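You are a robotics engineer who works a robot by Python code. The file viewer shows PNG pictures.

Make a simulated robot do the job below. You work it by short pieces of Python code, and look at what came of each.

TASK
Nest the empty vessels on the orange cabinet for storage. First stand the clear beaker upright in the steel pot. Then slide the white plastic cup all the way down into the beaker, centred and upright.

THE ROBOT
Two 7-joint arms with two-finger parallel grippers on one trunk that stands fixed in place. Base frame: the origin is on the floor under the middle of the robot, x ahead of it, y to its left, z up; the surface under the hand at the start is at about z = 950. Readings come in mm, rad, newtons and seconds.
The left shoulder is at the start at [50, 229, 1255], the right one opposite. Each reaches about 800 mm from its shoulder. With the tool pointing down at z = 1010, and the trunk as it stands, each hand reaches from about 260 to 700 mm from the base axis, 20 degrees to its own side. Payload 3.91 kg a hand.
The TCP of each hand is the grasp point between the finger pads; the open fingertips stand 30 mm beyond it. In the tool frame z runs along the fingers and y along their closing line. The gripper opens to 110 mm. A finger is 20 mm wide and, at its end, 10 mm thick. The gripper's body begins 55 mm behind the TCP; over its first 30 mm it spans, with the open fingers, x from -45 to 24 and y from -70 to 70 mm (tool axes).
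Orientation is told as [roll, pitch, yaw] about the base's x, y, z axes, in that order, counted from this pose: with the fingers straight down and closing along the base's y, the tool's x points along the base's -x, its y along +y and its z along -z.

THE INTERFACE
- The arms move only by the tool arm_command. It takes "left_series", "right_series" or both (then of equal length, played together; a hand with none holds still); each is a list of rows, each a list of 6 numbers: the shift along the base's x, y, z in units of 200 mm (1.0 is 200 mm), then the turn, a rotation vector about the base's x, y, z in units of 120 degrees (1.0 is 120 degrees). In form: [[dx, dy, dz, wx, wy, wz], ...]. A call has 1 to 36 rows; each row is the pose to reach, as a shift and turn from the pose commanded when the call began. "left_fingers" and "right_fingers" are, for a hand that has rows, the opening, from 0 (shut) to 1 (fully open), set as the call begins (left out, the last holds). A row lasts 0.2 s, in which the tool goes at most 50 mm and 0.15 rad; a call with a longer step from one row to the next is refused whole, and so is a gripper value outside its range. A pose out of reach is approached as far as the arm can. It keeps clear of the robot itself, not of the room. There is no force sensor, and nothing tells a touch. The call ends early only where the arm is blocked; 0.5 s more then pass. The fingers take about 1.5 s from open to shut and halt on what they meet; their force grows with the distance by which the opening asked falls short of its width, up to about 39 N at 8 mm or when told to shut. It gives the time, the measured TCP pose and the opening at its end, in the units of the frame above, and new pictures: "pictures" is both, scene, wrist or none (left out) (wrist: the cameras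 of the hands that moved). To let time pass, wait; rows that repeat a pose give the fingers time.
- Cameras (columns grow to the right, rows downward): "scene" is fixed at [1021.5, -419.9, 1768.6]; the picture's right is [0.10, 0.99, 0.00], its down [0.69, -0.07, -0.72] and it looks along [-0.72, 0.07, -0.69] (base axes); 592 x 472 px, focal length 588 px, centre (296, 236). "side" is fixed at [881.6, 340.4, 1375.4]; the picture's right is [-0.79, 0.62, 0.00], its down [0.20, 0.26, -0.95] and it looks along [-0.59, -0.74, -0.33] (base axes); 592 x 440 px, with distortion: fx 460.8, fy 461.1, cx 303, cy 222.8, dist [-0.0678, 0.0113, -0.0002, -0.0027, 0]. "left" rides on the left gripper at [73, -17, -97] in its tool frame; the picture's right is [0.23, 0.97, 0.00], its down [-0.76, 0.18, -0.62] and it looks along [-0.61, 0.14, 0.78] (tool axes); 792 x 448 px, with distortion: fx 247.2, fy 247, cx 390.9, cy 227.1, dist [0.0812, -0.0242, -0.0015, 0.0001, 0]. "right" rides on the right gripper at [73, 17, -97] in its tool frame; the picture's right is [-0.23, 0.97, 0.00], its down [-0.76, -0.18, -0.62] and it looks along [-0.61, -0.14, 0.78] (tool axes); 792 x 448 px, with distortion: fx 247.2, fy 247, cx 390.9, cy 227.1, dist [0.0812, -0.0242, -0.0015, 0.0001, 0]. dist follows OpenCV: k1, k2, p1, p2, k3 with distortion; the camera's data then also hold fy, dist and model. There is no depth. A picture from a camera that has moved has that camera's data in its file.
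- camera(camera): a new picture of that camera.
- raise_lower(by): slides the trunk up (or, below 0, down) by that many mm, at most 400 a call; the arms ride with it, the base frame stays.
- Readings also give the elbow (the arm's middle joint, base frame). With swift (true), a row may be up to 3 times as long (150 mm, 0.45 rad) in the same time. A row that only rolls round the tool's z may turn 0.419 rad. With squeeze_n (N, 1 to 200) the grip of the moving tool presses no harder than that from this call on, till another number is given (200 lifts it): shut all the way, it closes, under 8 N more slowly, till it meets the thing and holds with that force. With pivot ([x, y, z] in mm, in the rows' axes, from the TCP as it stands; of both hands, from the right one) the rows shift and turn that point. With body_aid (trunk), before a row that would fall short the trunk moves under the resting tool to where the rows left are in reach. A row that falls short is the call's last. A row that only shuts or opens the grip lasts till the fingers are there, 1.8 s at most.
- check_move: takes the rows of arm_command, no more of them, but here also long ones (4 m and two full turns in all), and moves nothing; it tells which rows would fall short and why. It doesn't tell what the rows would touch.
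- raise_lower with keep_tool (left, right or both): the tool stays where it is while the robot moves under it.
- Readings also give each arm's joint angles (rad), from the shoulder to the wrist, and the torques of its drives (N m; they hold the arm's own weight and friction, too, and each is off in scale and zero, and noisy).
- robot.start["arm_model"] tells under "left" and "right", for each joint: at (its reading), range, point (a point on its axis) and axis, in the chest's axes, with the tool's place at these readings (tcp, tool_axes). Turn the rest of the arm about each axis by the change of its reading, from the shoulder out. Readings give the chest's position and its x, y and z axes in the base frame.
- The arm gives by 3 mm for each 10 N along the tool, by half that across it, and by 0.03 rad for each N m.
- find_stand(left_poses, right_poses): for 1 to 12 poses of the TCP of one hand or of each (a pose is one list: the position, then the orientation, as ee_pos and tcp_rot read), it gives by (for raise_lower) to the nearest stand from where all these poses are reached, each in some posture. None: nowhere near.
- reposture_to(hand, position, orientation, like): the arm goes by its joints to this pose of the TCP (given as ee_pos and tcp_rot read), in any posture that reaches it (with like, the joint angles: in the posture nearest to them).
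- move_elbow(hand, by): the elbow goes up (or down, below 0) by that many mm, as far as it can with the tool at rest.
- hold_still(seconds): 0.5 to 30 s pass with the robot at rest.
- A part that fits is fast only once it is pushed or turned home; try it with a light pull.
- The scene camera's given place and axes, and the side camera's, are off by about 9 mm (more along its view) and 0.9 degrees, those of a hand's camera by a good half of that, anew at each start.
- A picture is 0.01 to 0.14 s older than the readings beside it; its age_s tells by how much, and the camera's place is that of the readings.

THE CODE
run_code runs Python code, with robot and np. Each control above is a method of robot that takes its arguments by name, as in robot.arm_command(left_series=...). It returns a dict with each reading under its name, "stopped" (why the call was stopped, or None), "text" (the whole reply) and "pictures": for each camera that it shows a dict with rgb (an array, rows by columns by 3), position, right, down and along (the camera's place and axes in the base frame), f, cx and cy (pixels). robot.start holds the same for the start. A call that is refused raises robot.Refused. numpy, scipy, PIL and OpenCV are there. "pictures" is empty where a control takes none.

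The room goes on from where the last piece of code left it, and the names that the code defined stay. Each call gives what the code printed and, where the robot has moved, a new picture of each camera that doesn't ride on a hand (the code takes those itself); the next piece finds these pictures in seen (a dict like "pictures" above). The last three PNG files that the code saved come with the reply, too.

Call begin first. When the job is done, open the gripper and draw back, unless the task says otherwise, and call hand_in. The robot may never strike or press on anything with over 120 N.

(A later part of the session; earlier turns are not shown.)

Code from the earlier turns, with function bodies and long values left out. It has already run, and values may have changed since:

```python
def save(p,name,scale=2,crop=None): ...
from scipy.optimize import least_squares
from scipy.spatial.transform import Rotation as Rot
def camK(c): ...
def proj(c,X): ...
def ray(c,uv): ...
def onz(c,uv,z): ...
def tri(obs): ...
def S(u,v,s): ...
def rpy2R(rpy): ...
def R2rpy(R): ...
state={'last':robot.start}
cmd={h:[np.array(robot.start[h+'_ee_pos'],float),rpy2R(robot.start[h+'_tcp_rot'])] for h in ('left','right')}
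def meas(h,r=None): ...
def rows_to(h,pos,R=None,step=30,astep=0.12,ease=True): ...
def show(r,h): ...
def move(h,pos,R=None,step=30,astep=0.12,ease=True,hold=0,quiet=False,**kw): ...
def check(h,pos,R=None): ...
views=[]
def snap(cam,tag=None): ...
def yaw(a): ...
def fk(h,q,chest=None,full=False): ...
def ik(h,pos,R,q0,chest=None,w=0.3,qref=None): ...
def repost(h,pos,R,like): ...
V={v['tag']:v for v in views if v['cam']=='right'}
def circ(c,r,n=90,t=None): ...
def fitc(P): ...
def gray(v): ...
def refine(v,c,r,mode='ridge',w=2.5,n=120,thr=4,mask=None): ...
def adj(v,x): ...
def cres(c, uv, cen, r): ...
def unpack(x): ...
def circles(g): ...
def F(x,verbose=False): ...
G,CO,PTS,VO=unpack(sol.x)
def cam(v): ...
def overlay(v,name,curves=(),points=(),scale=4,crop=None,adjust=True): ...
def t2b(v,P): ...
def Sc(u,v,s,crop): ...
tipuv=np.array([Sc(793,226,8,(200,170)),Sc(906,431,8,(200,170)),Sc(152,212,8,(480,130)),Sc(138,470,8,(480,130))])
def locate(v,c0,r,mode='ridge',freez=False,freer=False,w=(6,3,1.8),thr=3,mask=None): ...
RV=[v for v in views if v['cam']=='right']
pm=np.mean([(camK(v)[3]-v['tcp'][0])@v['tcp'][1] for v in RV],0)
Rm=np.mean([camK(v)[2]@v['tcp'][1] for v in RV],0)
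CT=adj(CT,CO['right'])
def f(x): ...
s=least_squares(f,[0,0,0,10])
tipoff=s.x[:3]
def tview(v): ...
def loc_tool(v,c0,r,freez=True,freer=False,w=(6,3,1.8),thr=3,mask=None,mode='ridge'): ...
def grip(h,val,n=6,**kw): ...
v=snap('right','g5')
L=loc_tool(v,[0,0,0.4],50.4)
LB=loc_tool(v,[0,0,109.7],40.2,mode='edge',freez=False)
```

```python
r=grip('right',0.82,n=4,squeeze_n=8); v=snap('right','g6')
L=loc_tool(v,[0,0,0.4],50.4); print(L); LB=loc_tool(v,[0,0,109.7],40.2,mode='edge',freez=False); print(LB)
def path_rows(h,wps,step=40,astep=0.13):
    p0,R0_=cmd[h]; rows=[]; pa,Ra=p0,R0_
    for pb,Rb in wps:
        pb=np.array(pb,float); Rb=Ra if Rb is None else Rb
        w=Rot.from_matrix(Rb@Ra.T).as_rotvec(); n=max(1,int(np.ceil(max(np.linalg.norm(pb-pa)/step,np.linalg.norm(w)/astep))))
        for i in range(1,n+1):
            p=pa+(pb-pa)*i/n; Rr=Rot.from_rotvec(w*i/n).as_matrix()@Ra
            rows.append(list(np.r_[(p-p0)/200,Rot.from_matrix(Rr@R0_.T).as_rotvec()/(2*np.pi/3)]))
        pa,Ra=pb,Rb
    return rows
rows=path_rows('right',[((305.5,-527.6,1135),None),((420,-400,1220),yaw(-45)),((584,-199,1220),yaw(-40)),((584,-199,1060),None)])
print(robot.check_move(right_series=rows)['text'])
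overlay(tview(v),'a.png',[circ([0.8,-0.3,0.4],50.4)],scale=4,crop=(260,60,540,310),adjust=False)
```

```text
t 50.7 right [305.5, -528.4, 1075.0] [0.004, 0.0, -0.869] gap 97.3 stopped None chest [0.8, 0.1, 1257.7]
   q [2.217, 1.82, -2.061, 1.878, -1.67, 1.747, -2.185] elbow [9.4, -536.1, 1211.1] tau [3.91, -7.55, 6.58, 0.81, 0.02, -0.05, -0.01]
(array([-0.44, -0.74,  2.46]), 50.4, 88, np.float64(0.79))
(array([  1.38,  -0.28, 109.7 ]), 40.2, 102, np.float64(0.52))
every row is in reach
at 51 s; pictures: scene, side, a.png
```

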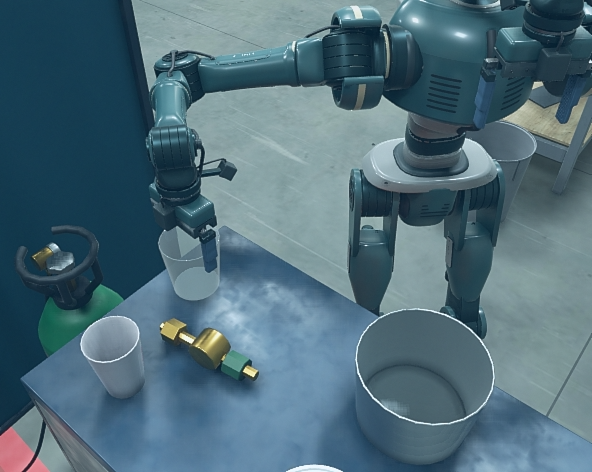

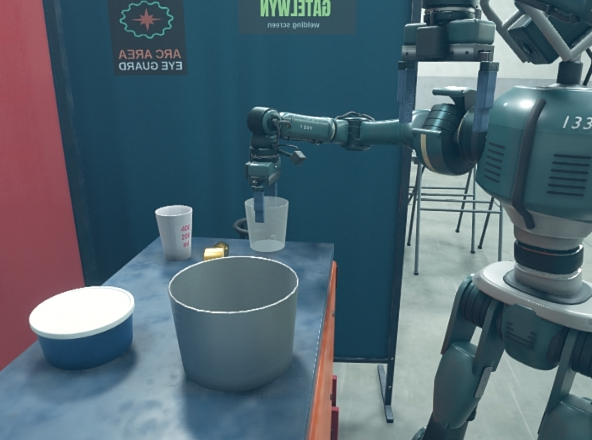

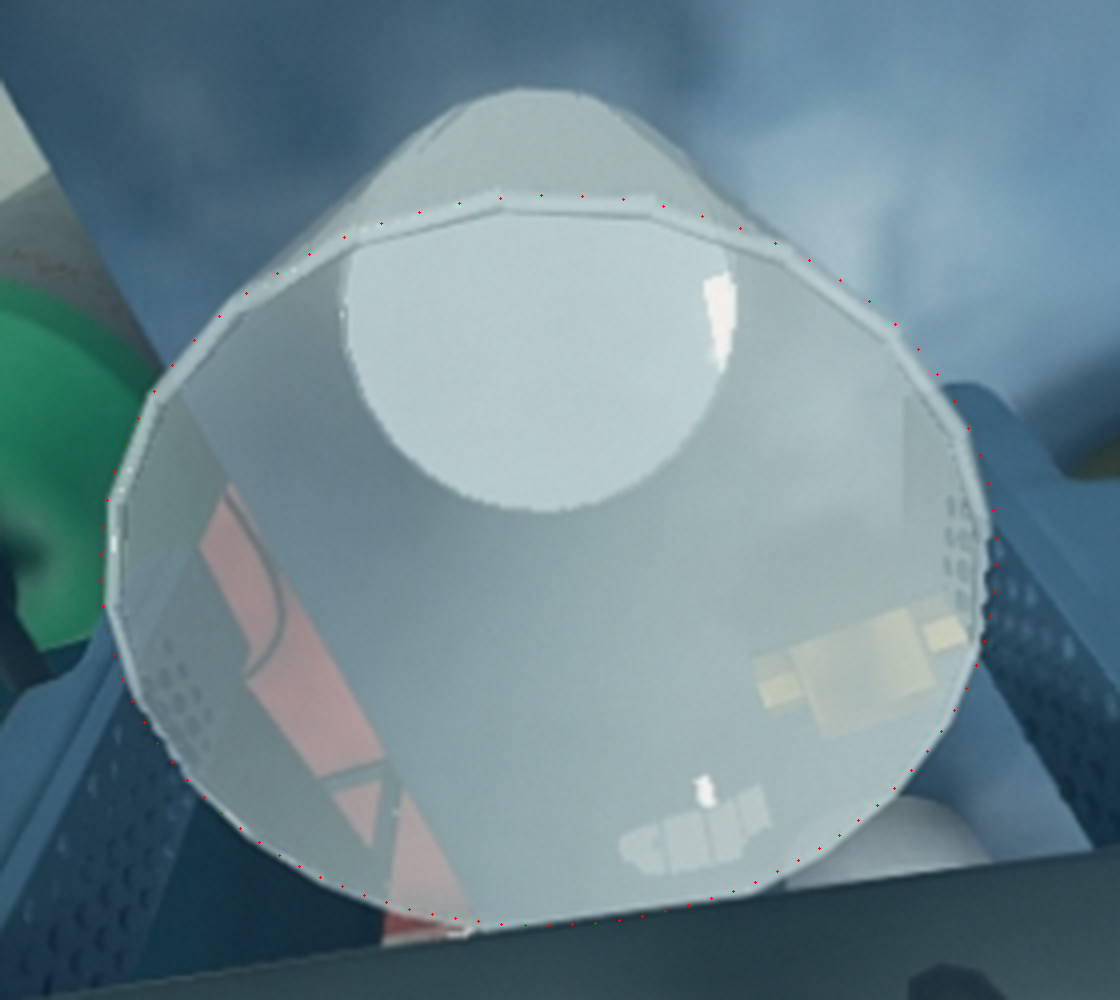

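```python
r=move('right',(305.5,-527.6,1135),step=18)
r=move('right',(420,-400,1222),yaw(-45),step=22); v=snap('right','t1')
print(loc_tool(v,[0,0,2.4],50.4),loc_tool(v,[0,0,109.7],40.2,mode='edge',freez=False))
save(v,'a.png',2)
```

```text
t 52.5 right [306.3, -527.9, 1134.2] [0.003, 0.001, -0.872] gap 97.3 stopped None chest [-0.3, 0.2, 1253.7]
   q [2.278, 1.766, -1.936, 1.848, -1.604, 1.92, -2.171] elbow [25.5, -533.9, 1222.0] tau [3.76, -8.18, 6.03, 0.4, 0.01, -0.14, -0.01]
t 55.5 right [420.8, -400.2, 1222.9] [0.0, 0.003, -0.788] gap 97.3 stopped None chest [-0.3, 0.2, 1255.7]
   q [2.241, 1.211, -1.913, 1.681, -1.309, 1.834, -1.888] elbow [155.1, -511.7, 1328.1] tau [9.53, -5.52, 6.47, -0.72, -0.05, -0.12, -0.04]
(array([-0.4 , -0.77,  2.7 ]), 50.4, 85, np.float64(0.73)) (array([  1.23,  -0.17, 109.7 ]), 40.2, 103, np.float64(0.58))
at 56 s; pictures: scene, side, a.png
```

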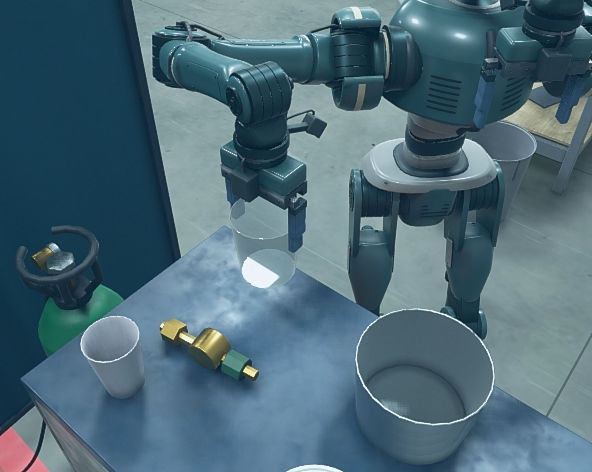

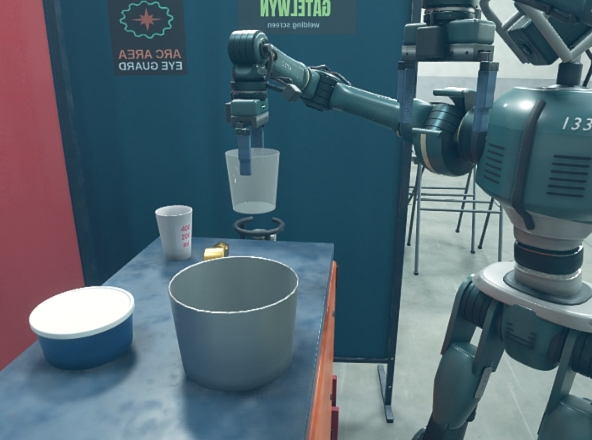

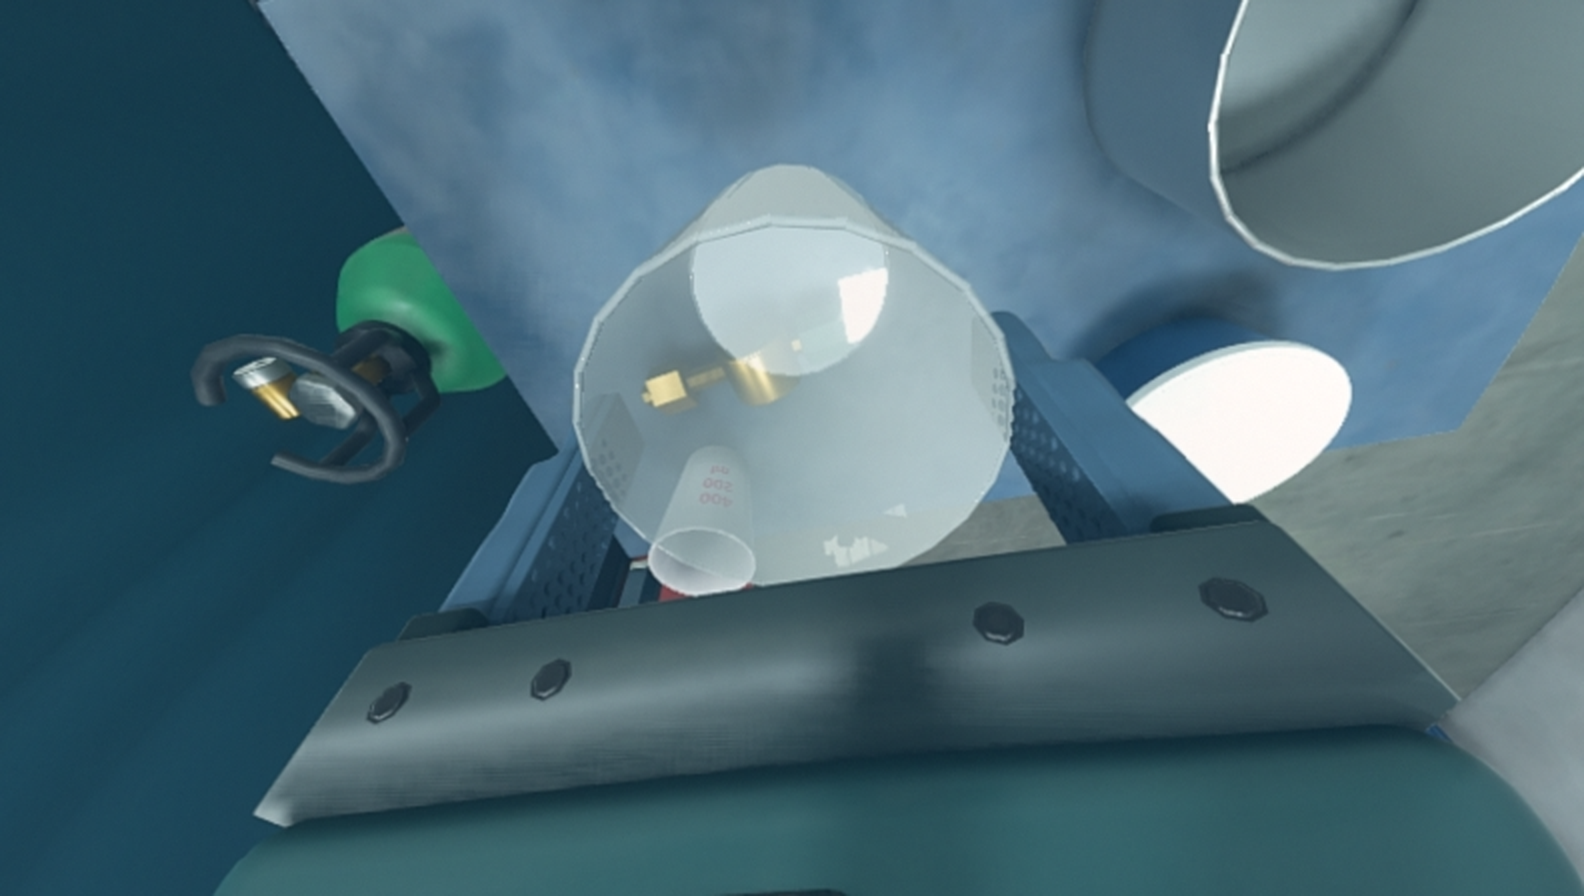

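```python
r=move('right',(584,-199.2,1222),yaw(-40),step=22); v=snap('right','t2')
print(locate(v,[584,-199.2,1080.9],92.8,w=(4,2),thr=8)); print(loc_tool(v,[0,0,143],92.8,w=(4,2),thr=8))
print(locate(dict(seen['side'],cam='side'),[584,-199.2,1080.9],92.8,w=(3,2),thr=8))
overlay(v,'a.png',[circ([584,-199.2,1080.9],92.8),circ([584,-199.2,956.4],80.9)],scale=2)
```

```text
t 59.3 right [584.5, -198.3, 1222.1] [0.002, 0.0, -0.702] gap 97.3 stopped None chest [-0.5, 0.2, 1254.5]
   q [1.993, 0.41, -1.866, 0.979, -1.185, 1.689, -1.906] elbow [320.6, -336.9, 1369.6] tau [16.54, -0.17, 5.24, -1.42, -0.08, -0.11, 0.01]
(array([ 584.19, -198.91, 1080.9 ]), 92.8, 100, np.float64(0.19))
(array([  0.19,   1.19, 143.87]), 92.8, 100, np.float64(0.2))
(array([ 583.86, -199.03, 1080.9 ]), 92.8, 120, np.float64(0.1))
at 59 s; pictures: scene, side, a.png
```

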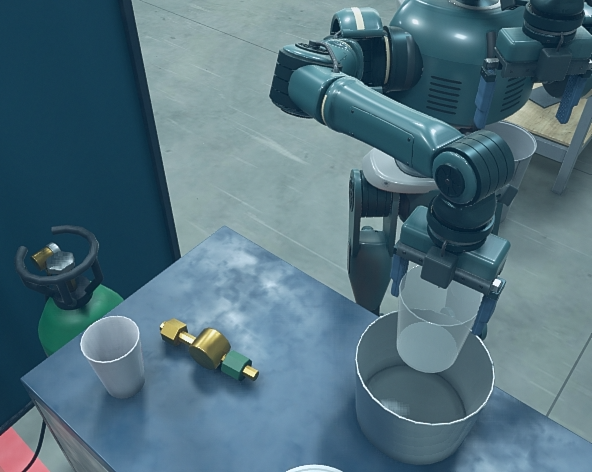

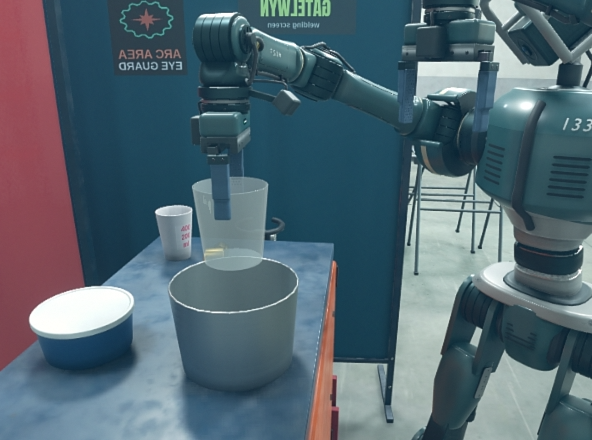

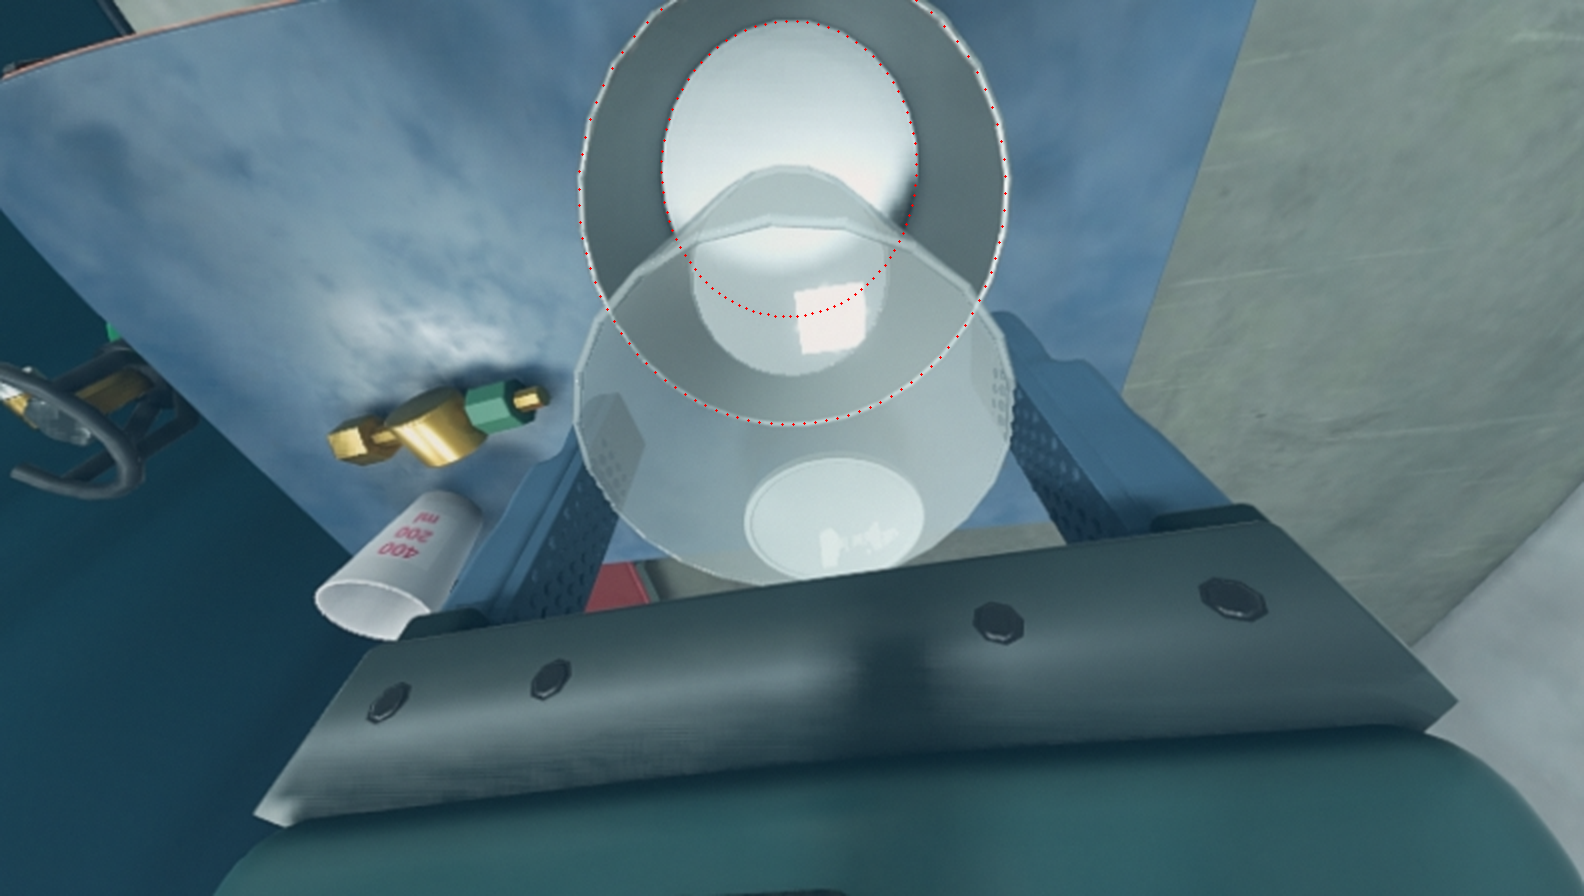

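```python
r=move('right',(584,-199,1130),step=20)
r=move('right',(584,-199,1076),step=12); v=snap('right','t3')
print(loc_tool(v,[0,0,2.6],50.4),loc_tool(v,[0,0,109.7],40.2,mode='edge',freez=False))
print('pot floor',loc_tool(v,[0,0,122],80.9,mode='edge',freez=True))
save(v,'a.png',2)
```

```text
t 61.3 right [585.0, -201.4, 1128.9] [0.002, -0.001, -0.702] gap 97.3 stopped None chest [-0.7, -0.2, 1254.5]
   q [1.857, 0.469, -1.894, 1.115, -1.26, 1.515, -1.845] elbow [324.9, -351.8, 1330.9] tau [16.61, -0.22, 5.7, -1.24, 0.0, -0.1, 0.01]
t 63.4 right [582.1, -199.1, 1076.8] [0.002, -0.001, -0.702] gap 97.3 stopped None chest [0.5, 0.3, 1253.6]
   q [1.794, 0.476, -1.95, 1.15, -1.274, 1.405, -1.827] elbow [329.3, -356.5, 1307.1] tau [16.62, -0.56, 5.84, -1.38, -0.02, -0.08, -0.04]
(array([-0.42, -0.75,  2.69]), 50.4, 82, np.float64(0.74)) (array([  1.01,   0.15, 109.7 ]), 40.2, 93, np.float64(0.91))
pot floor (array([ -0.35,   2.21, 123.32]), 80.9, 61, np.float64(0.2))
at 63 s; pictures: scene, side, a.png
```

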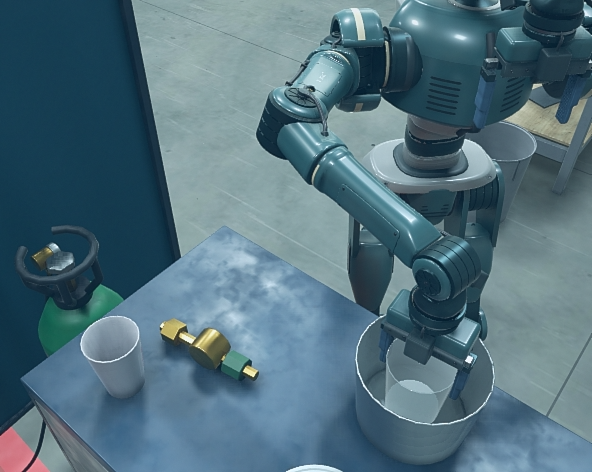

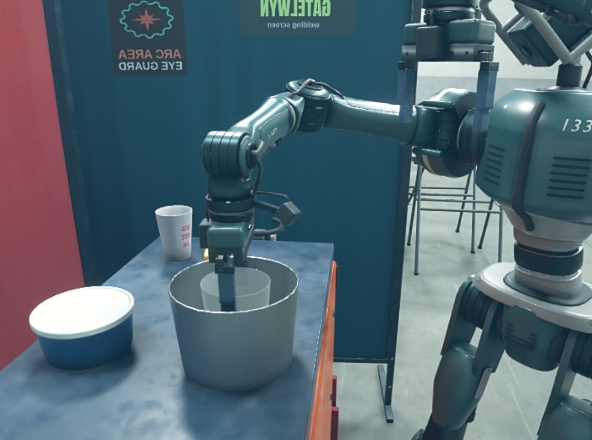

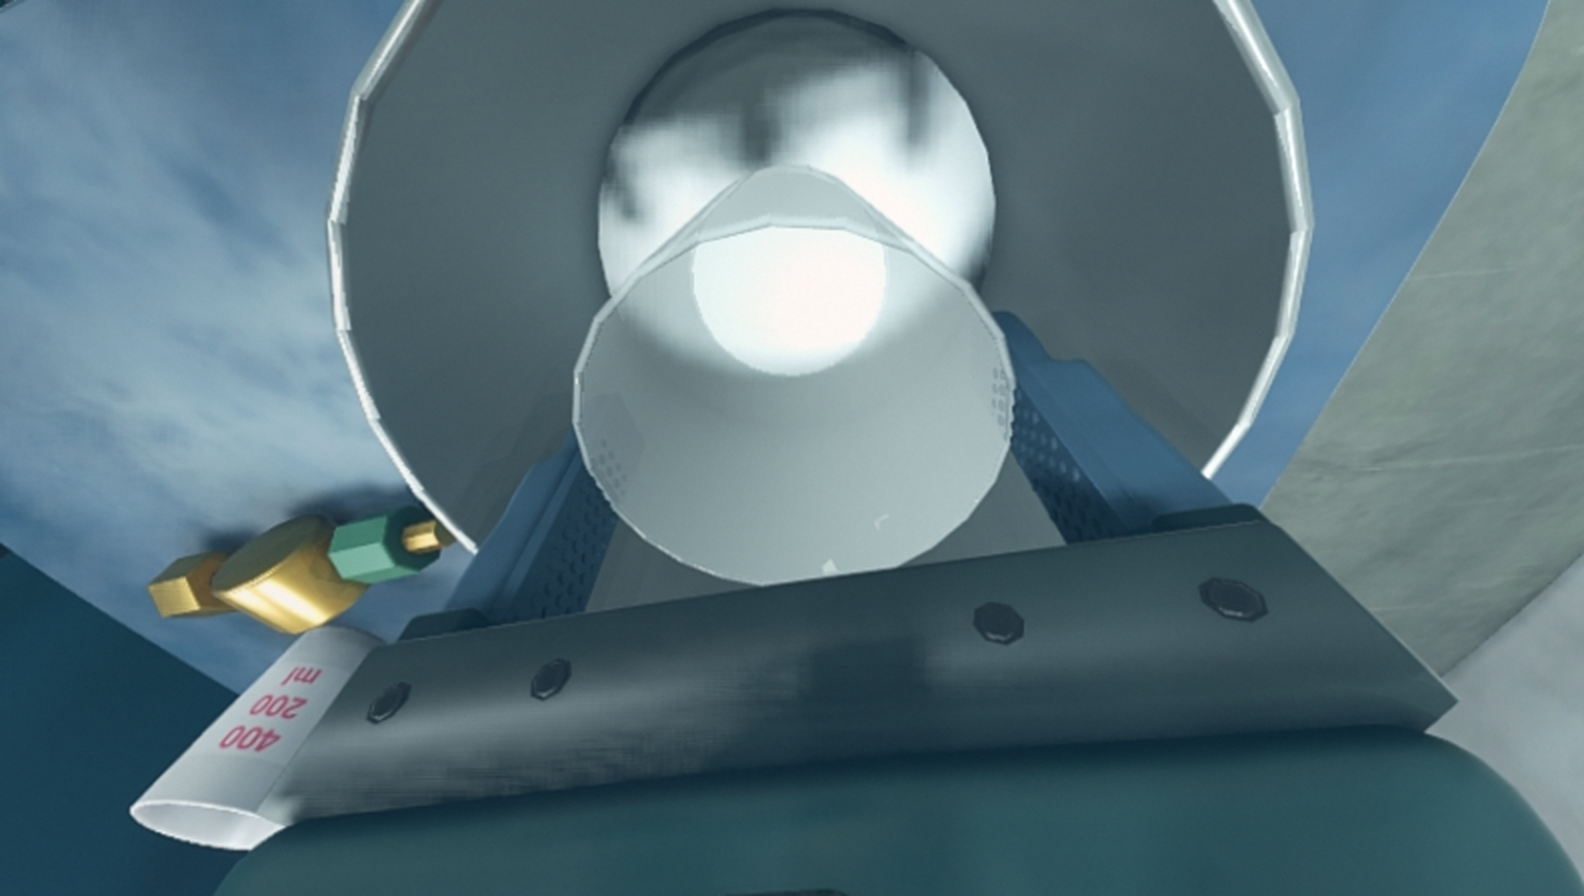

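```python
def tau(h,n=1):
    return np.array(state['last'][h+'_joint torques'])
r=move('right',(584.5,-198.5,1070),step=3,hold=1,quiet=True); t0=tau('right'); print(1070,r['right_ee_pos'],t0)
for z in (1068,1066,1064,1062,1060,1058.5,1057):
    r=move('right',(584.5,-198.5,z),step=3,hold=1,quiet=True); v=snap('right','d%d'%z)
    L=loc_tool(v,[-.4,-.7,2.6],50.4,w=(3,1.8)); t=tau('right')
    print(z,r['right_ee_pos'],r['right_tcp_rot'],r['right_finger_gap'],t,L)
    if t[0]<t0[0]-1.0 or L[0][2]<1.8: print('touch'); break
save(v,'a.png',2)
```

```text
1070 [585.0, -199.8, 1070.5] [16.58 -0.96  5.79 -1.54  0.   -0.11 -0.05]
1068 [584.4, -198.7, 1067.9] [0.002, -0.001, -0.702] 97.3 [16.63 -0.5   5.7  -1.22 -0.02 -0.12  0.  ] (array([-0.41, -0.76,  2.62]), 50.4, 85, np.float64(0.75))
1066 [583.6, -197.5, 1064.2] [0.001, -0.002, -0.7] 97.3 [16.57  0.03  5.73 -1.28 -0.02 -0.1  -0.01] (array([-0.41, -0.72,  2.54]), 50.4, 84, np.float64(0.74))
1064 [583.1, -197.2, 1064.5] [0.003, -0.001, -0.703] 97.3 [16.63 -0.82  5.86 -1.55 -0.02 -0.1   0.03] (array([-0.44, -0.71,  2.46]), 50.4, 86, np.float64(0.84))
1062 [584.6, -197.4, 1061.7] [0.002, -0.002, -0.699] 97.3 [16.68  0.06  5.69 -1.1  -0.03 -0.11 -0.01] (array([-0.42, -0.73,  2.59]), 50.4, 82, np.float64(0.78))
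1060 [585.1, -198.4, 1061.9] [0.003, -0.002, -0.701] 97.3 [15.15 -1.01  5.06 -1.39 -0.05 -0.16 -0.03] (array([-0.41, -0.78,  2.63]), 50.4, 83, np.float64(0.7))
touch
at 67 s; pictures: scene, side, a.png
```

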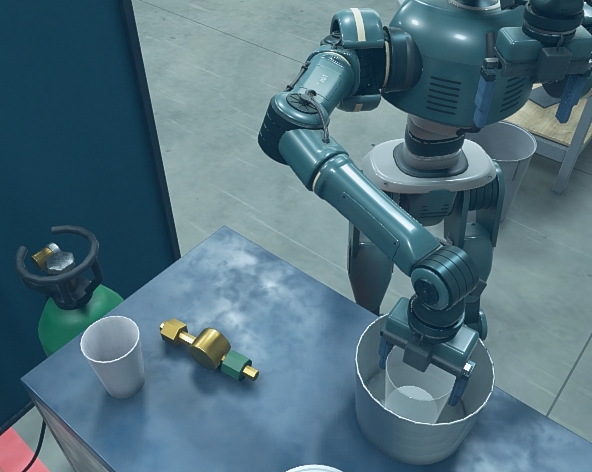

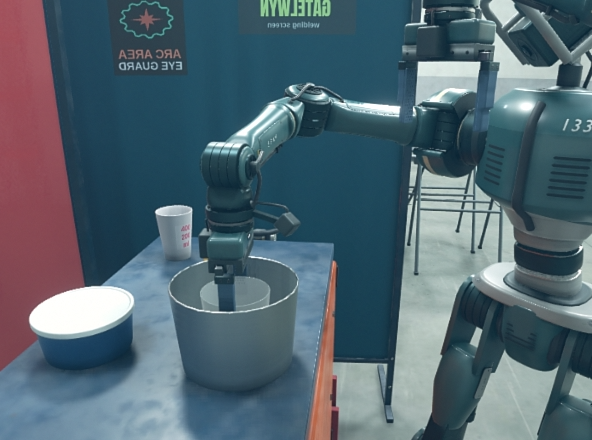

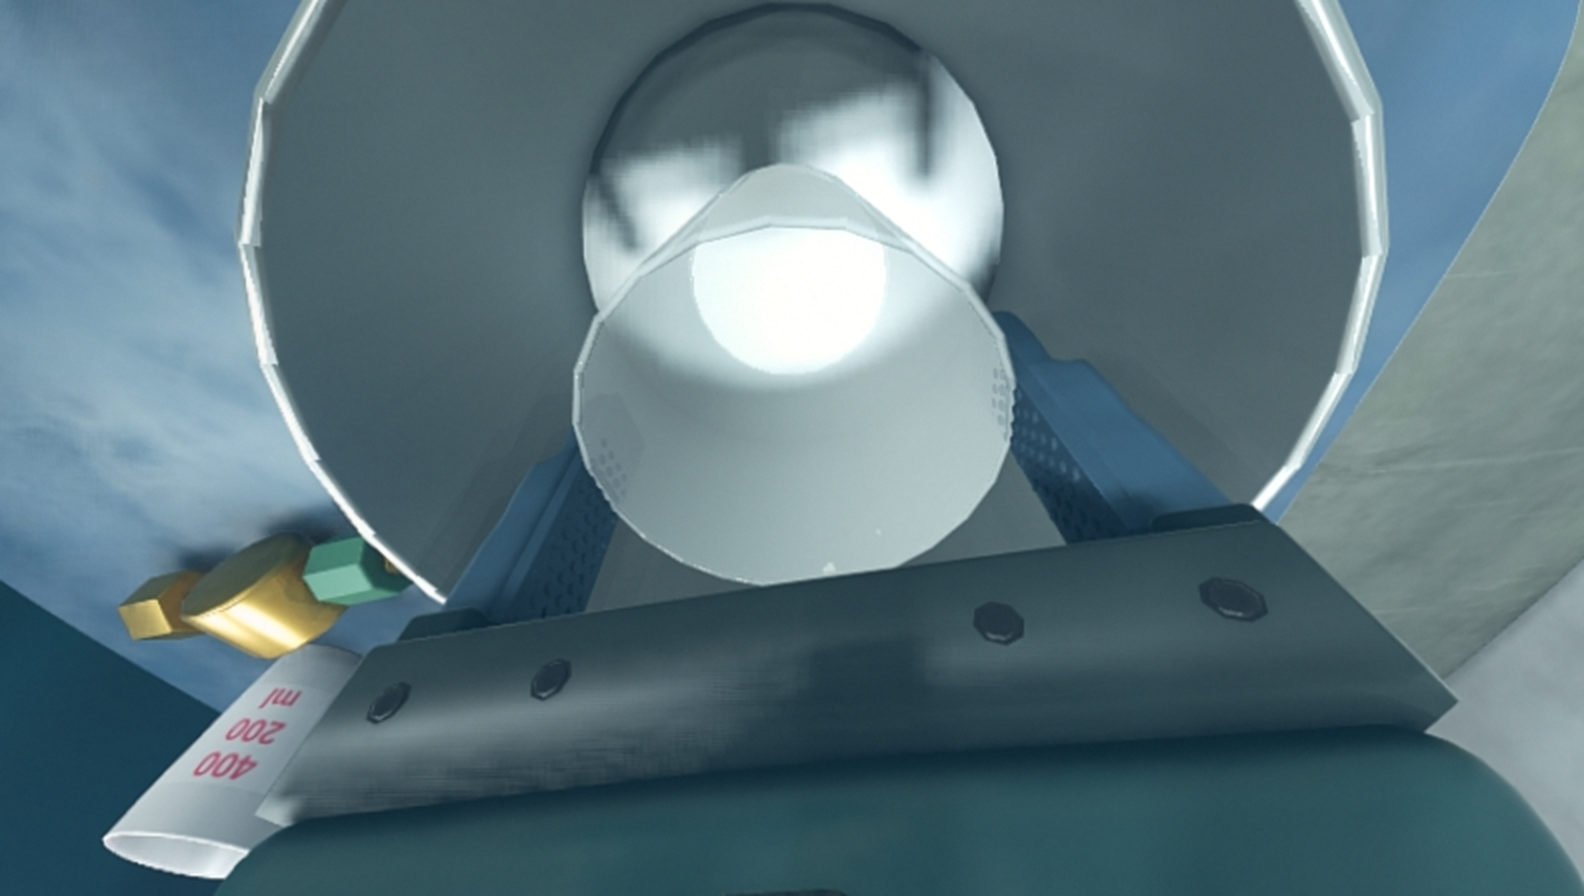

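```python
r=move('right',(584.5,-198.5,1060.6),step=3,hold=1)
r=grip('right',1.0,n=6); v=snap('right','r0'); L=loc_tool(v,[0,0,0],50.4); print(L)
assert r['right_finger_gap']>108 and abs(L[0][1])<2.5
r=move('right',(584.5,-198.5,1105),step=8); v1=snap('right','r1'); print(loc_tool(v1,[0,0,44],50.4))
r=move('right',(584.5,-198.5,1150),step=15); v2=snap('right','r2'); print(loc_tool(v2,[0,0,89],50.4))
save(v,'a.png',2); save(v2,'b.png',2)
```

```text
t 67.8 right [585.2, -198.3, 1062.0] [0.003, -0.002, -0.701] gap 97.3 stopped None chest [0.3, 0.3, 1253.6]
   q [1.766, 0.469, -1.951, 1.14, -1.286, 1.382, -1.831] elbow [330.0, -353.0, 1299.4] tau [16.0, -0.02, 5.15, -0.88, -0.04, -0.13, 0.02]
t 69.4 right [584.2, -198.5, 1061.3] [0.003, -0.002, -0.701] gap 109.9 stopped None chest [0.5, 0.3, 1253.6]
   q [1.766, 0.469, -1.953, 1.141, -1.288, 1.379, -1.829] elbow [330.0, -353.0, 1299.4] tau [16.83, -0.6, 5.71, -1.29, 0.01, -0.06, -0.02]
(array([ 0.19, -0.52, -0.11]), 50.4, 88, np.float64(0.39))
t 71.5 right [584.4, -198.7, 1104.5] [0.003, -0.002, -0.701] gap 109.9 stopped None chest [0.5, 0.3, 1253.6]
   q [1.831, 0.471, -1.922, 1.133, -1.264, 1.463, -1.836] elbow [327.8, -352.6, 1321.3] tau [16.79, -0.12, 5.79, -1.56, 0.06, -0.02, -0.05]
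(array([-0.16, -0.8 , 44.51]), 50.4, 81, np.float64(0.34))
t 72.9 right [585.6, -198.7, 1149.4] [0.004, -0.002, -0.7] gap 109.9 stopped None chest [0.5, 0.3, 1253.6]
   q [1.894, 0.456, -1.888, 1.089, -1.237, 1.553, -1.855] elbow [325.9, -347.3, 1339.8] tau [16.73, -1.08, 5.56, -1.74, 0.02, -0.02, 0.03]
(array([ 0.23, -1.76, 90.75]), 50.4, 89, np.float64(0.21))
at 73 s; pictures: scene, side, a.png, b.png
```

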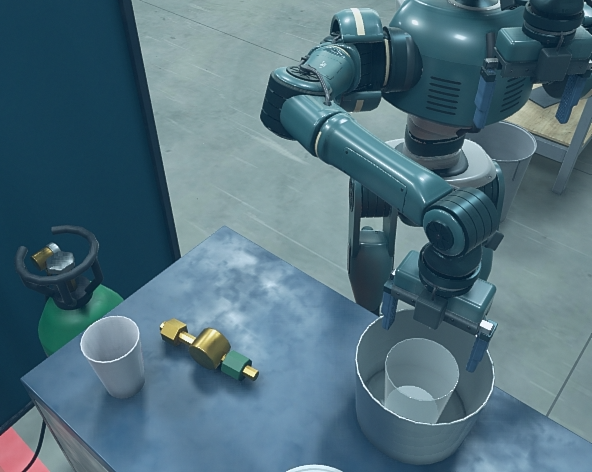

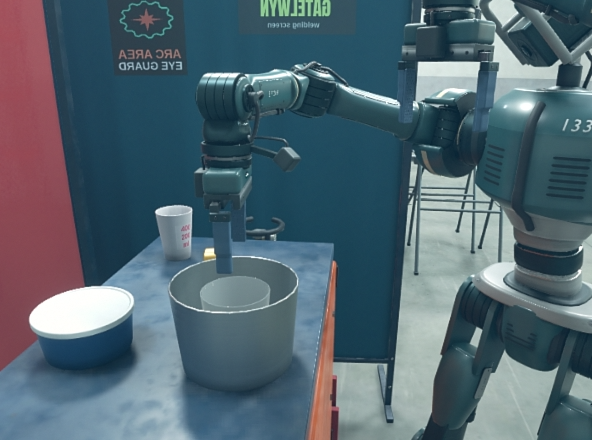

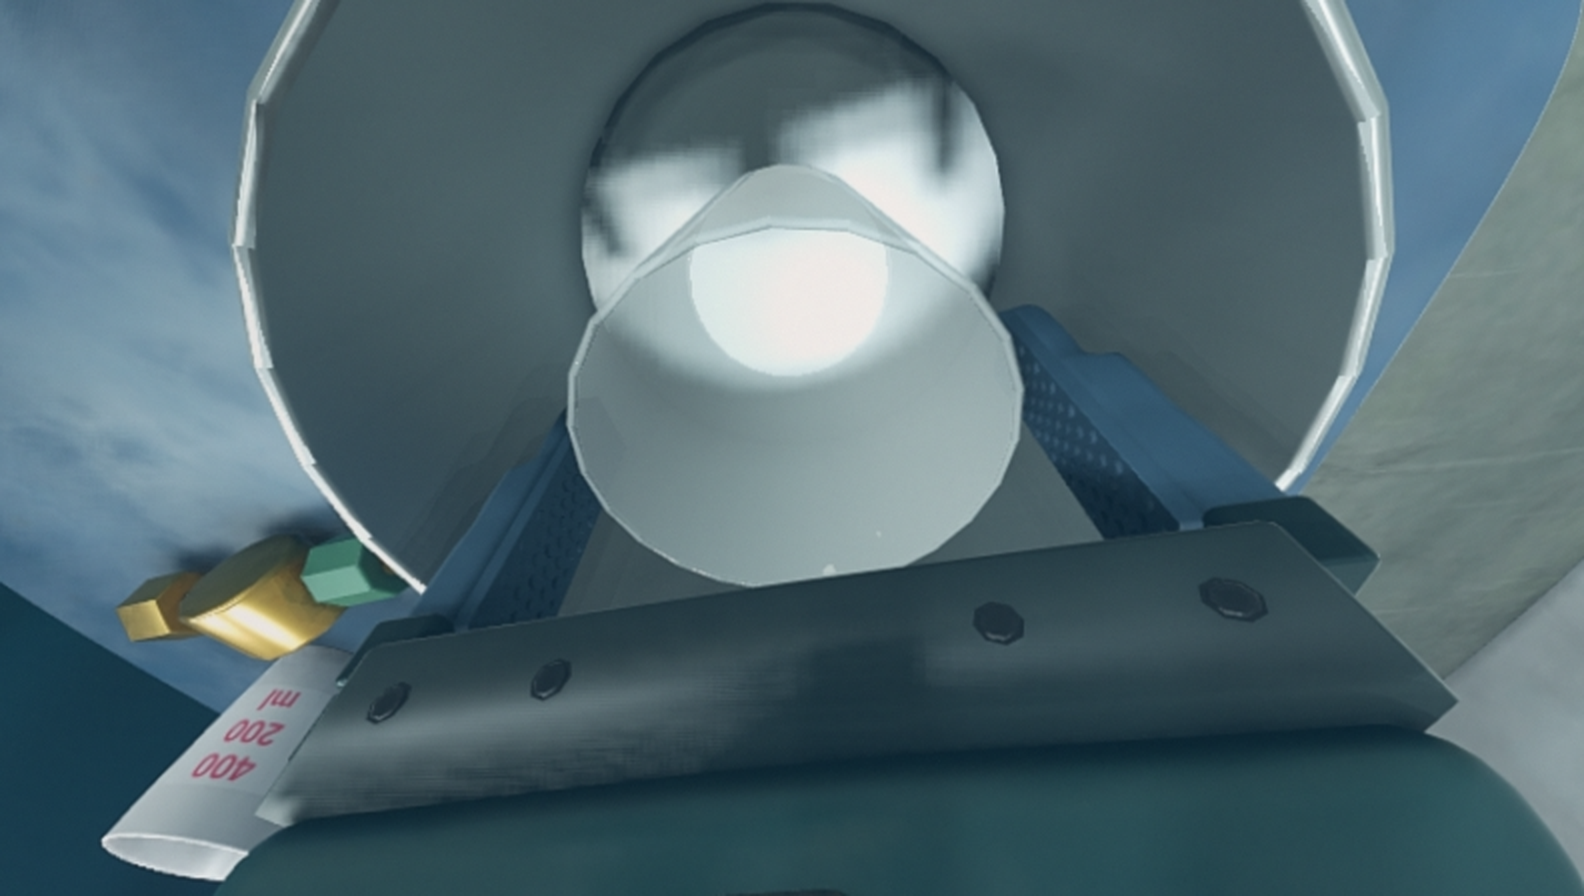

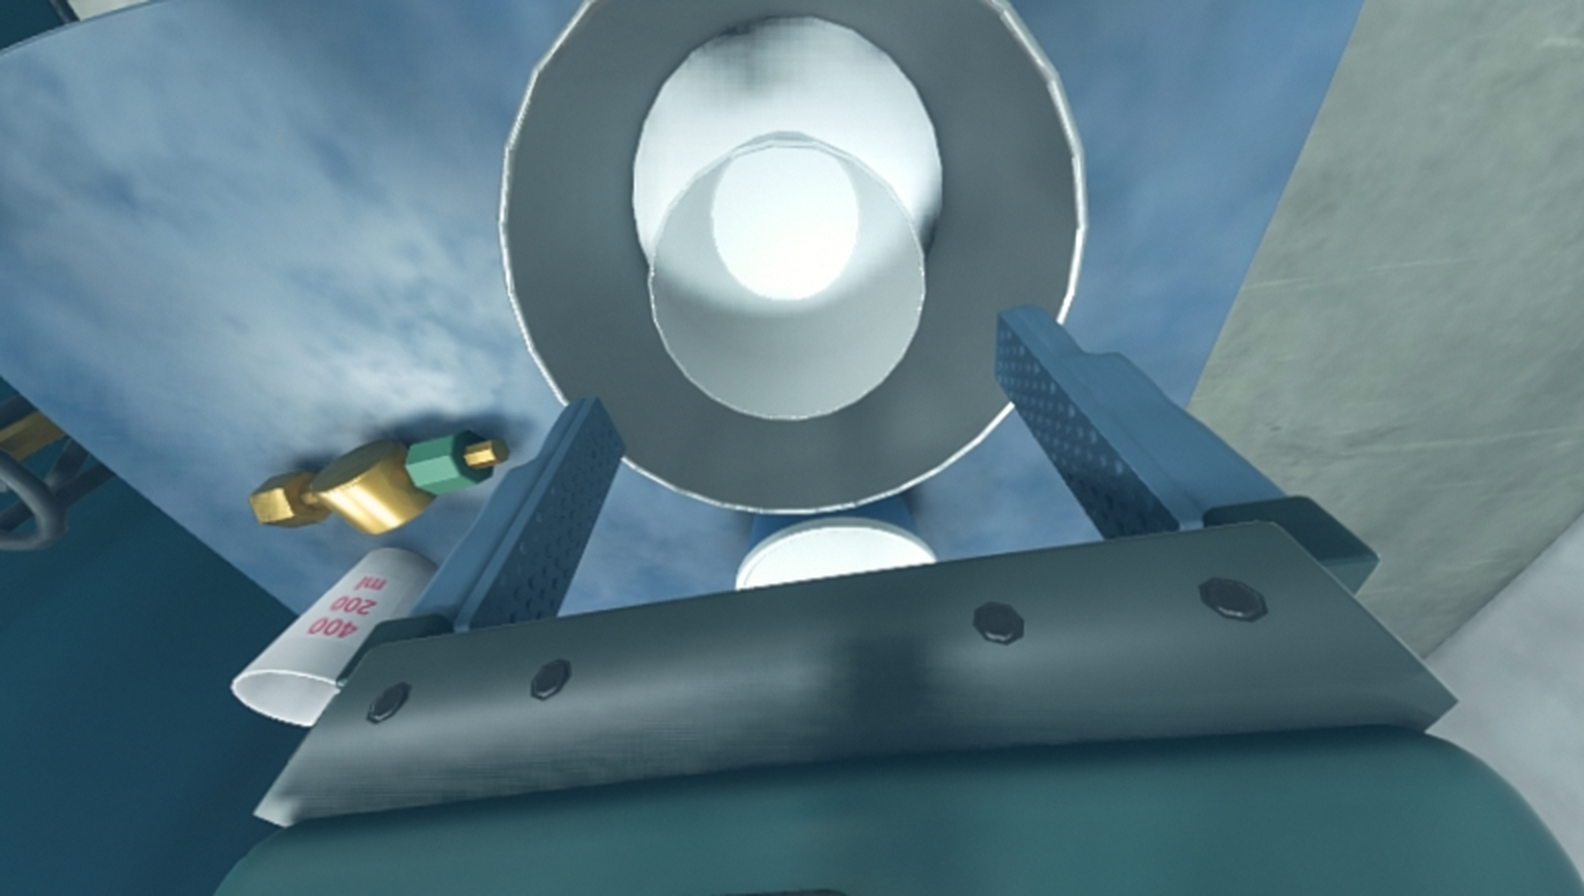

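```python
rows=path_rows('right',[((584.5,-198.5,1175),None),((510,-430,1175),yaw(-60)),((487.7,-638.5,1150),yaw(-75)),((487.7,-638.5,1085),None)])
print(robot.check_move(right_series=rows)['text'])
r=move('right',(584.5,-198.5,1175),step=20,quiet=True)
r=move('right',(510,-430,1175),yaw(-60))
r=move('right',(487.7,-638.5,1150),yaw(-75)); v=snap('right','k0')
L=loc_tool(v,[0,0,86.6],40.3,thr=6); print(L, locate(v,[487.7,-638.5,1065.4],40.3,thr=6))
overlay(tview(v),'a.png',[circ(L[0],40.3)],scale=2,adjust=False)
```

```text
every row is in reach
t 77.1 right [509.5, -429.3, 1174.2] [-0.004, -0.001, -1.046] gap 109.9 stopped None chest [-0.7, -0.4, 1253.6]
   q [2.061, 0.998, -1.979, 1.276, -1.33, 1.66, -1.861] elbow [214.1, -479.4, 1333.5] tau [12.82, -4.62, 6.05, -1.15, -0.06, -0.02, -0.04]
t 79.9 right [489.2, -639.3, 1151.1] [0.004, 0.006, -1.311] gap 109.9 stopped None chest [0.3, -0.8, 1255.8]
   q [1.862, 0.916, -1.976, 0.377, -1.34, 1.672, -2.395] elbow [246.6, -464.0, 1305.3] tau [13.04, -3.48, 2.38, -0.6, -0.07, -0.12, 0.03]
(array([ 0.58, -0.66, 87.53]), 40.3, 108, np.float64(0.1)) (array([ 487.85, -638.7 , 1065.4 ]), 40.3, 108, np.float64(0.1))
at 80 s; pictures: scene, side, a.png
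```

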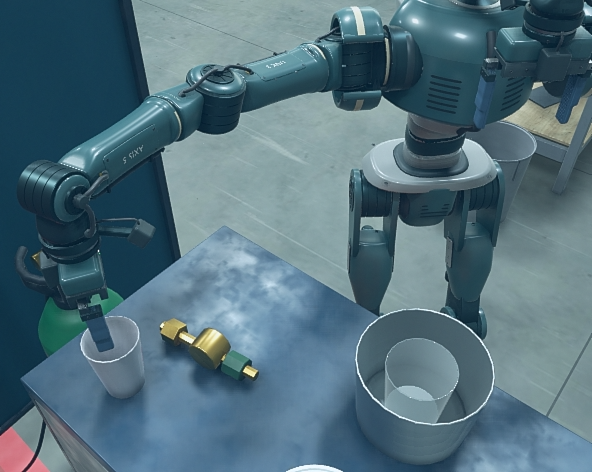

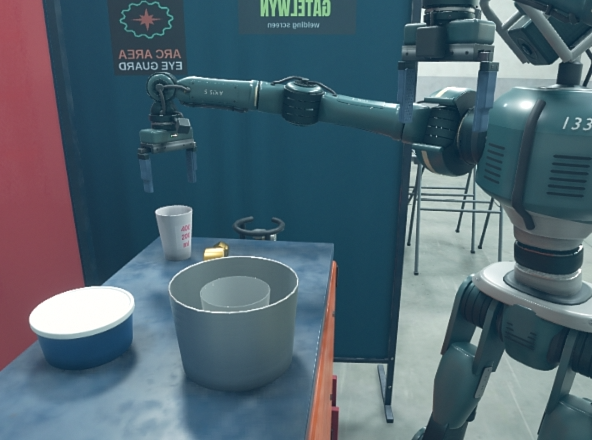

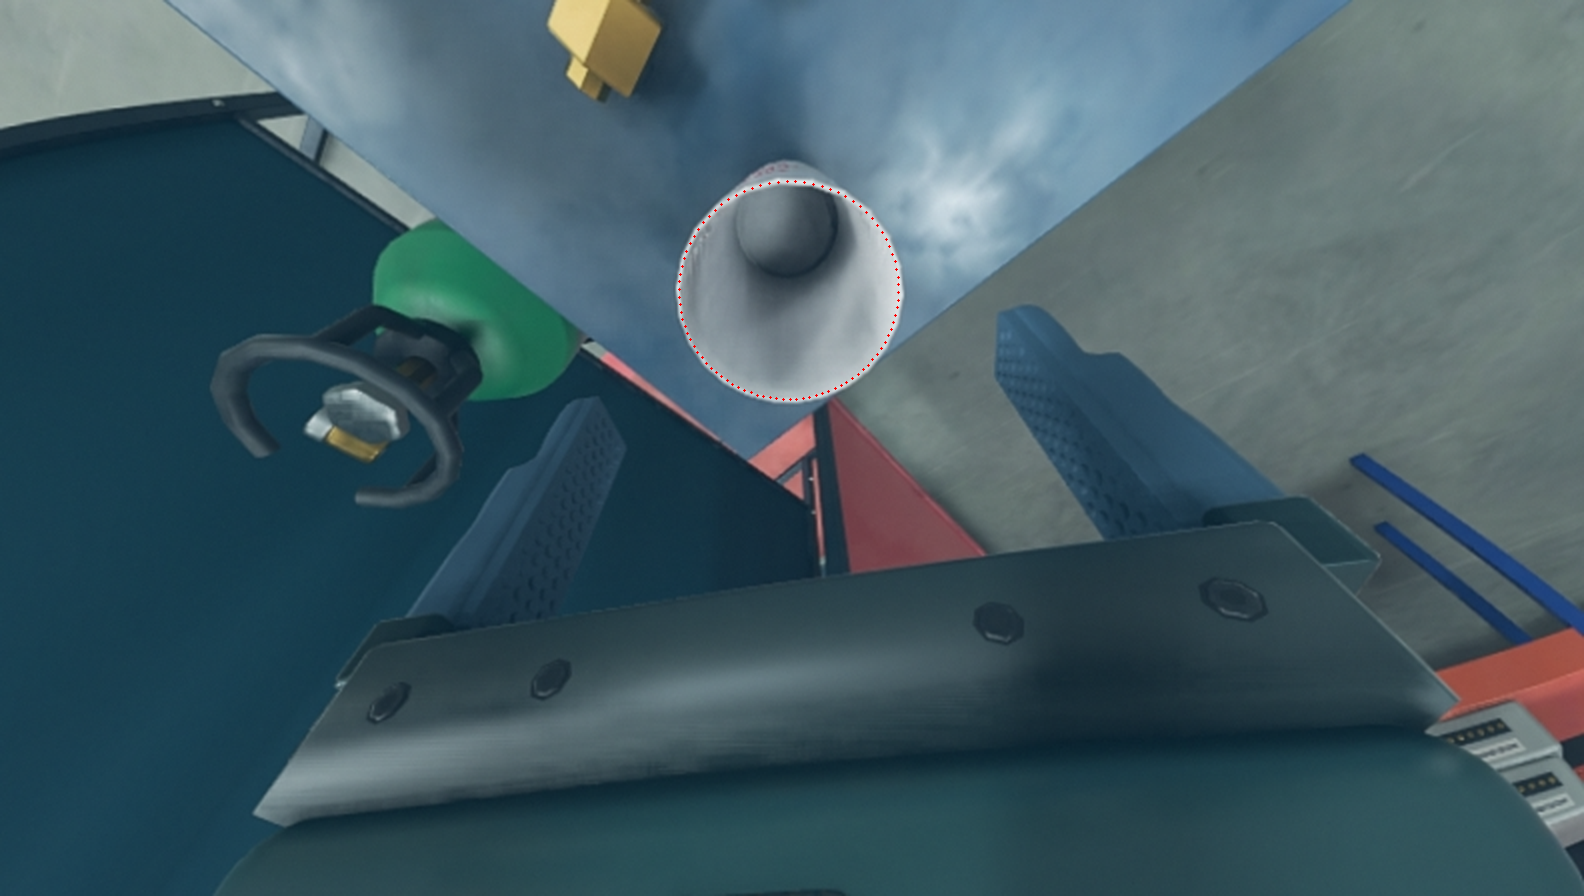

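```python
r=move('right',(487.7,-638.5,1106),step=15,right_fingers=0.9); v=snap('right','k1')
L=loc_tool(v,[0,0,43],40.3,thr=6); print(L)
assert abs(L[0][1])<4 and abs(L[0][0])<4 and L[2]>60
r=move('right',(487.7,-638.5,1087),step=6,hold=1); v=snap('right','k2')
L=loc_tool(v,[0,0,24],40.3,thr=6); print(L); print(loc_tool(v,[0,0,24],40.3,thr=6,freer=True))
overlay(tview(v),'a.png',[circ(L[0],40.3)],scale=4,crop=(260,60,540,310),adjust=False)
save(snap('side'),'b.png',10,(130,170,230,270))
```

```text
t 81.6 right [488.2, -637.5, 1106.8] [-0.003, -0.004, -1.309] gap 101.4 stopped None chest [0.2, -0.8, 1255.8]
   q [1.794, 0.984, -1.965, 0.508, -1.333, 1.578, -2.332] elbow [230.6, -475.5, 1287.5] tau [13.07, -2.36, 3.15, -0.92, -0.01, -0.03, -0.02]
(array([ 0.49,  0.45, 43.02]), 40.3, 112, np.float64(0.18))
t 83.4 right [488.8, -638.0, 1087.3] [-0.003, -0.004, -1.309] gap 100.5 stopped None chest [0.2, -0.8, 1255.8]
   q [1.751, 0.993, -1.957, 0.522, -1.321, 1.539, -2.325] elbow [232.1, -479.6, 1282.8] tau [12.14, -1.89, 3.38, -0.86, 0.03, -0.11, 0.03]
(array([ 0.97,  0.58, 23.49]), 40.3, 109, np.float64(0.2))
(array([-209.97,  -39.5 ,  367.37]), np.float64(160.3847259524442), 109, np.float64(0.2))
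at 83 s; pictures: scene, side, a.png, b.png
```

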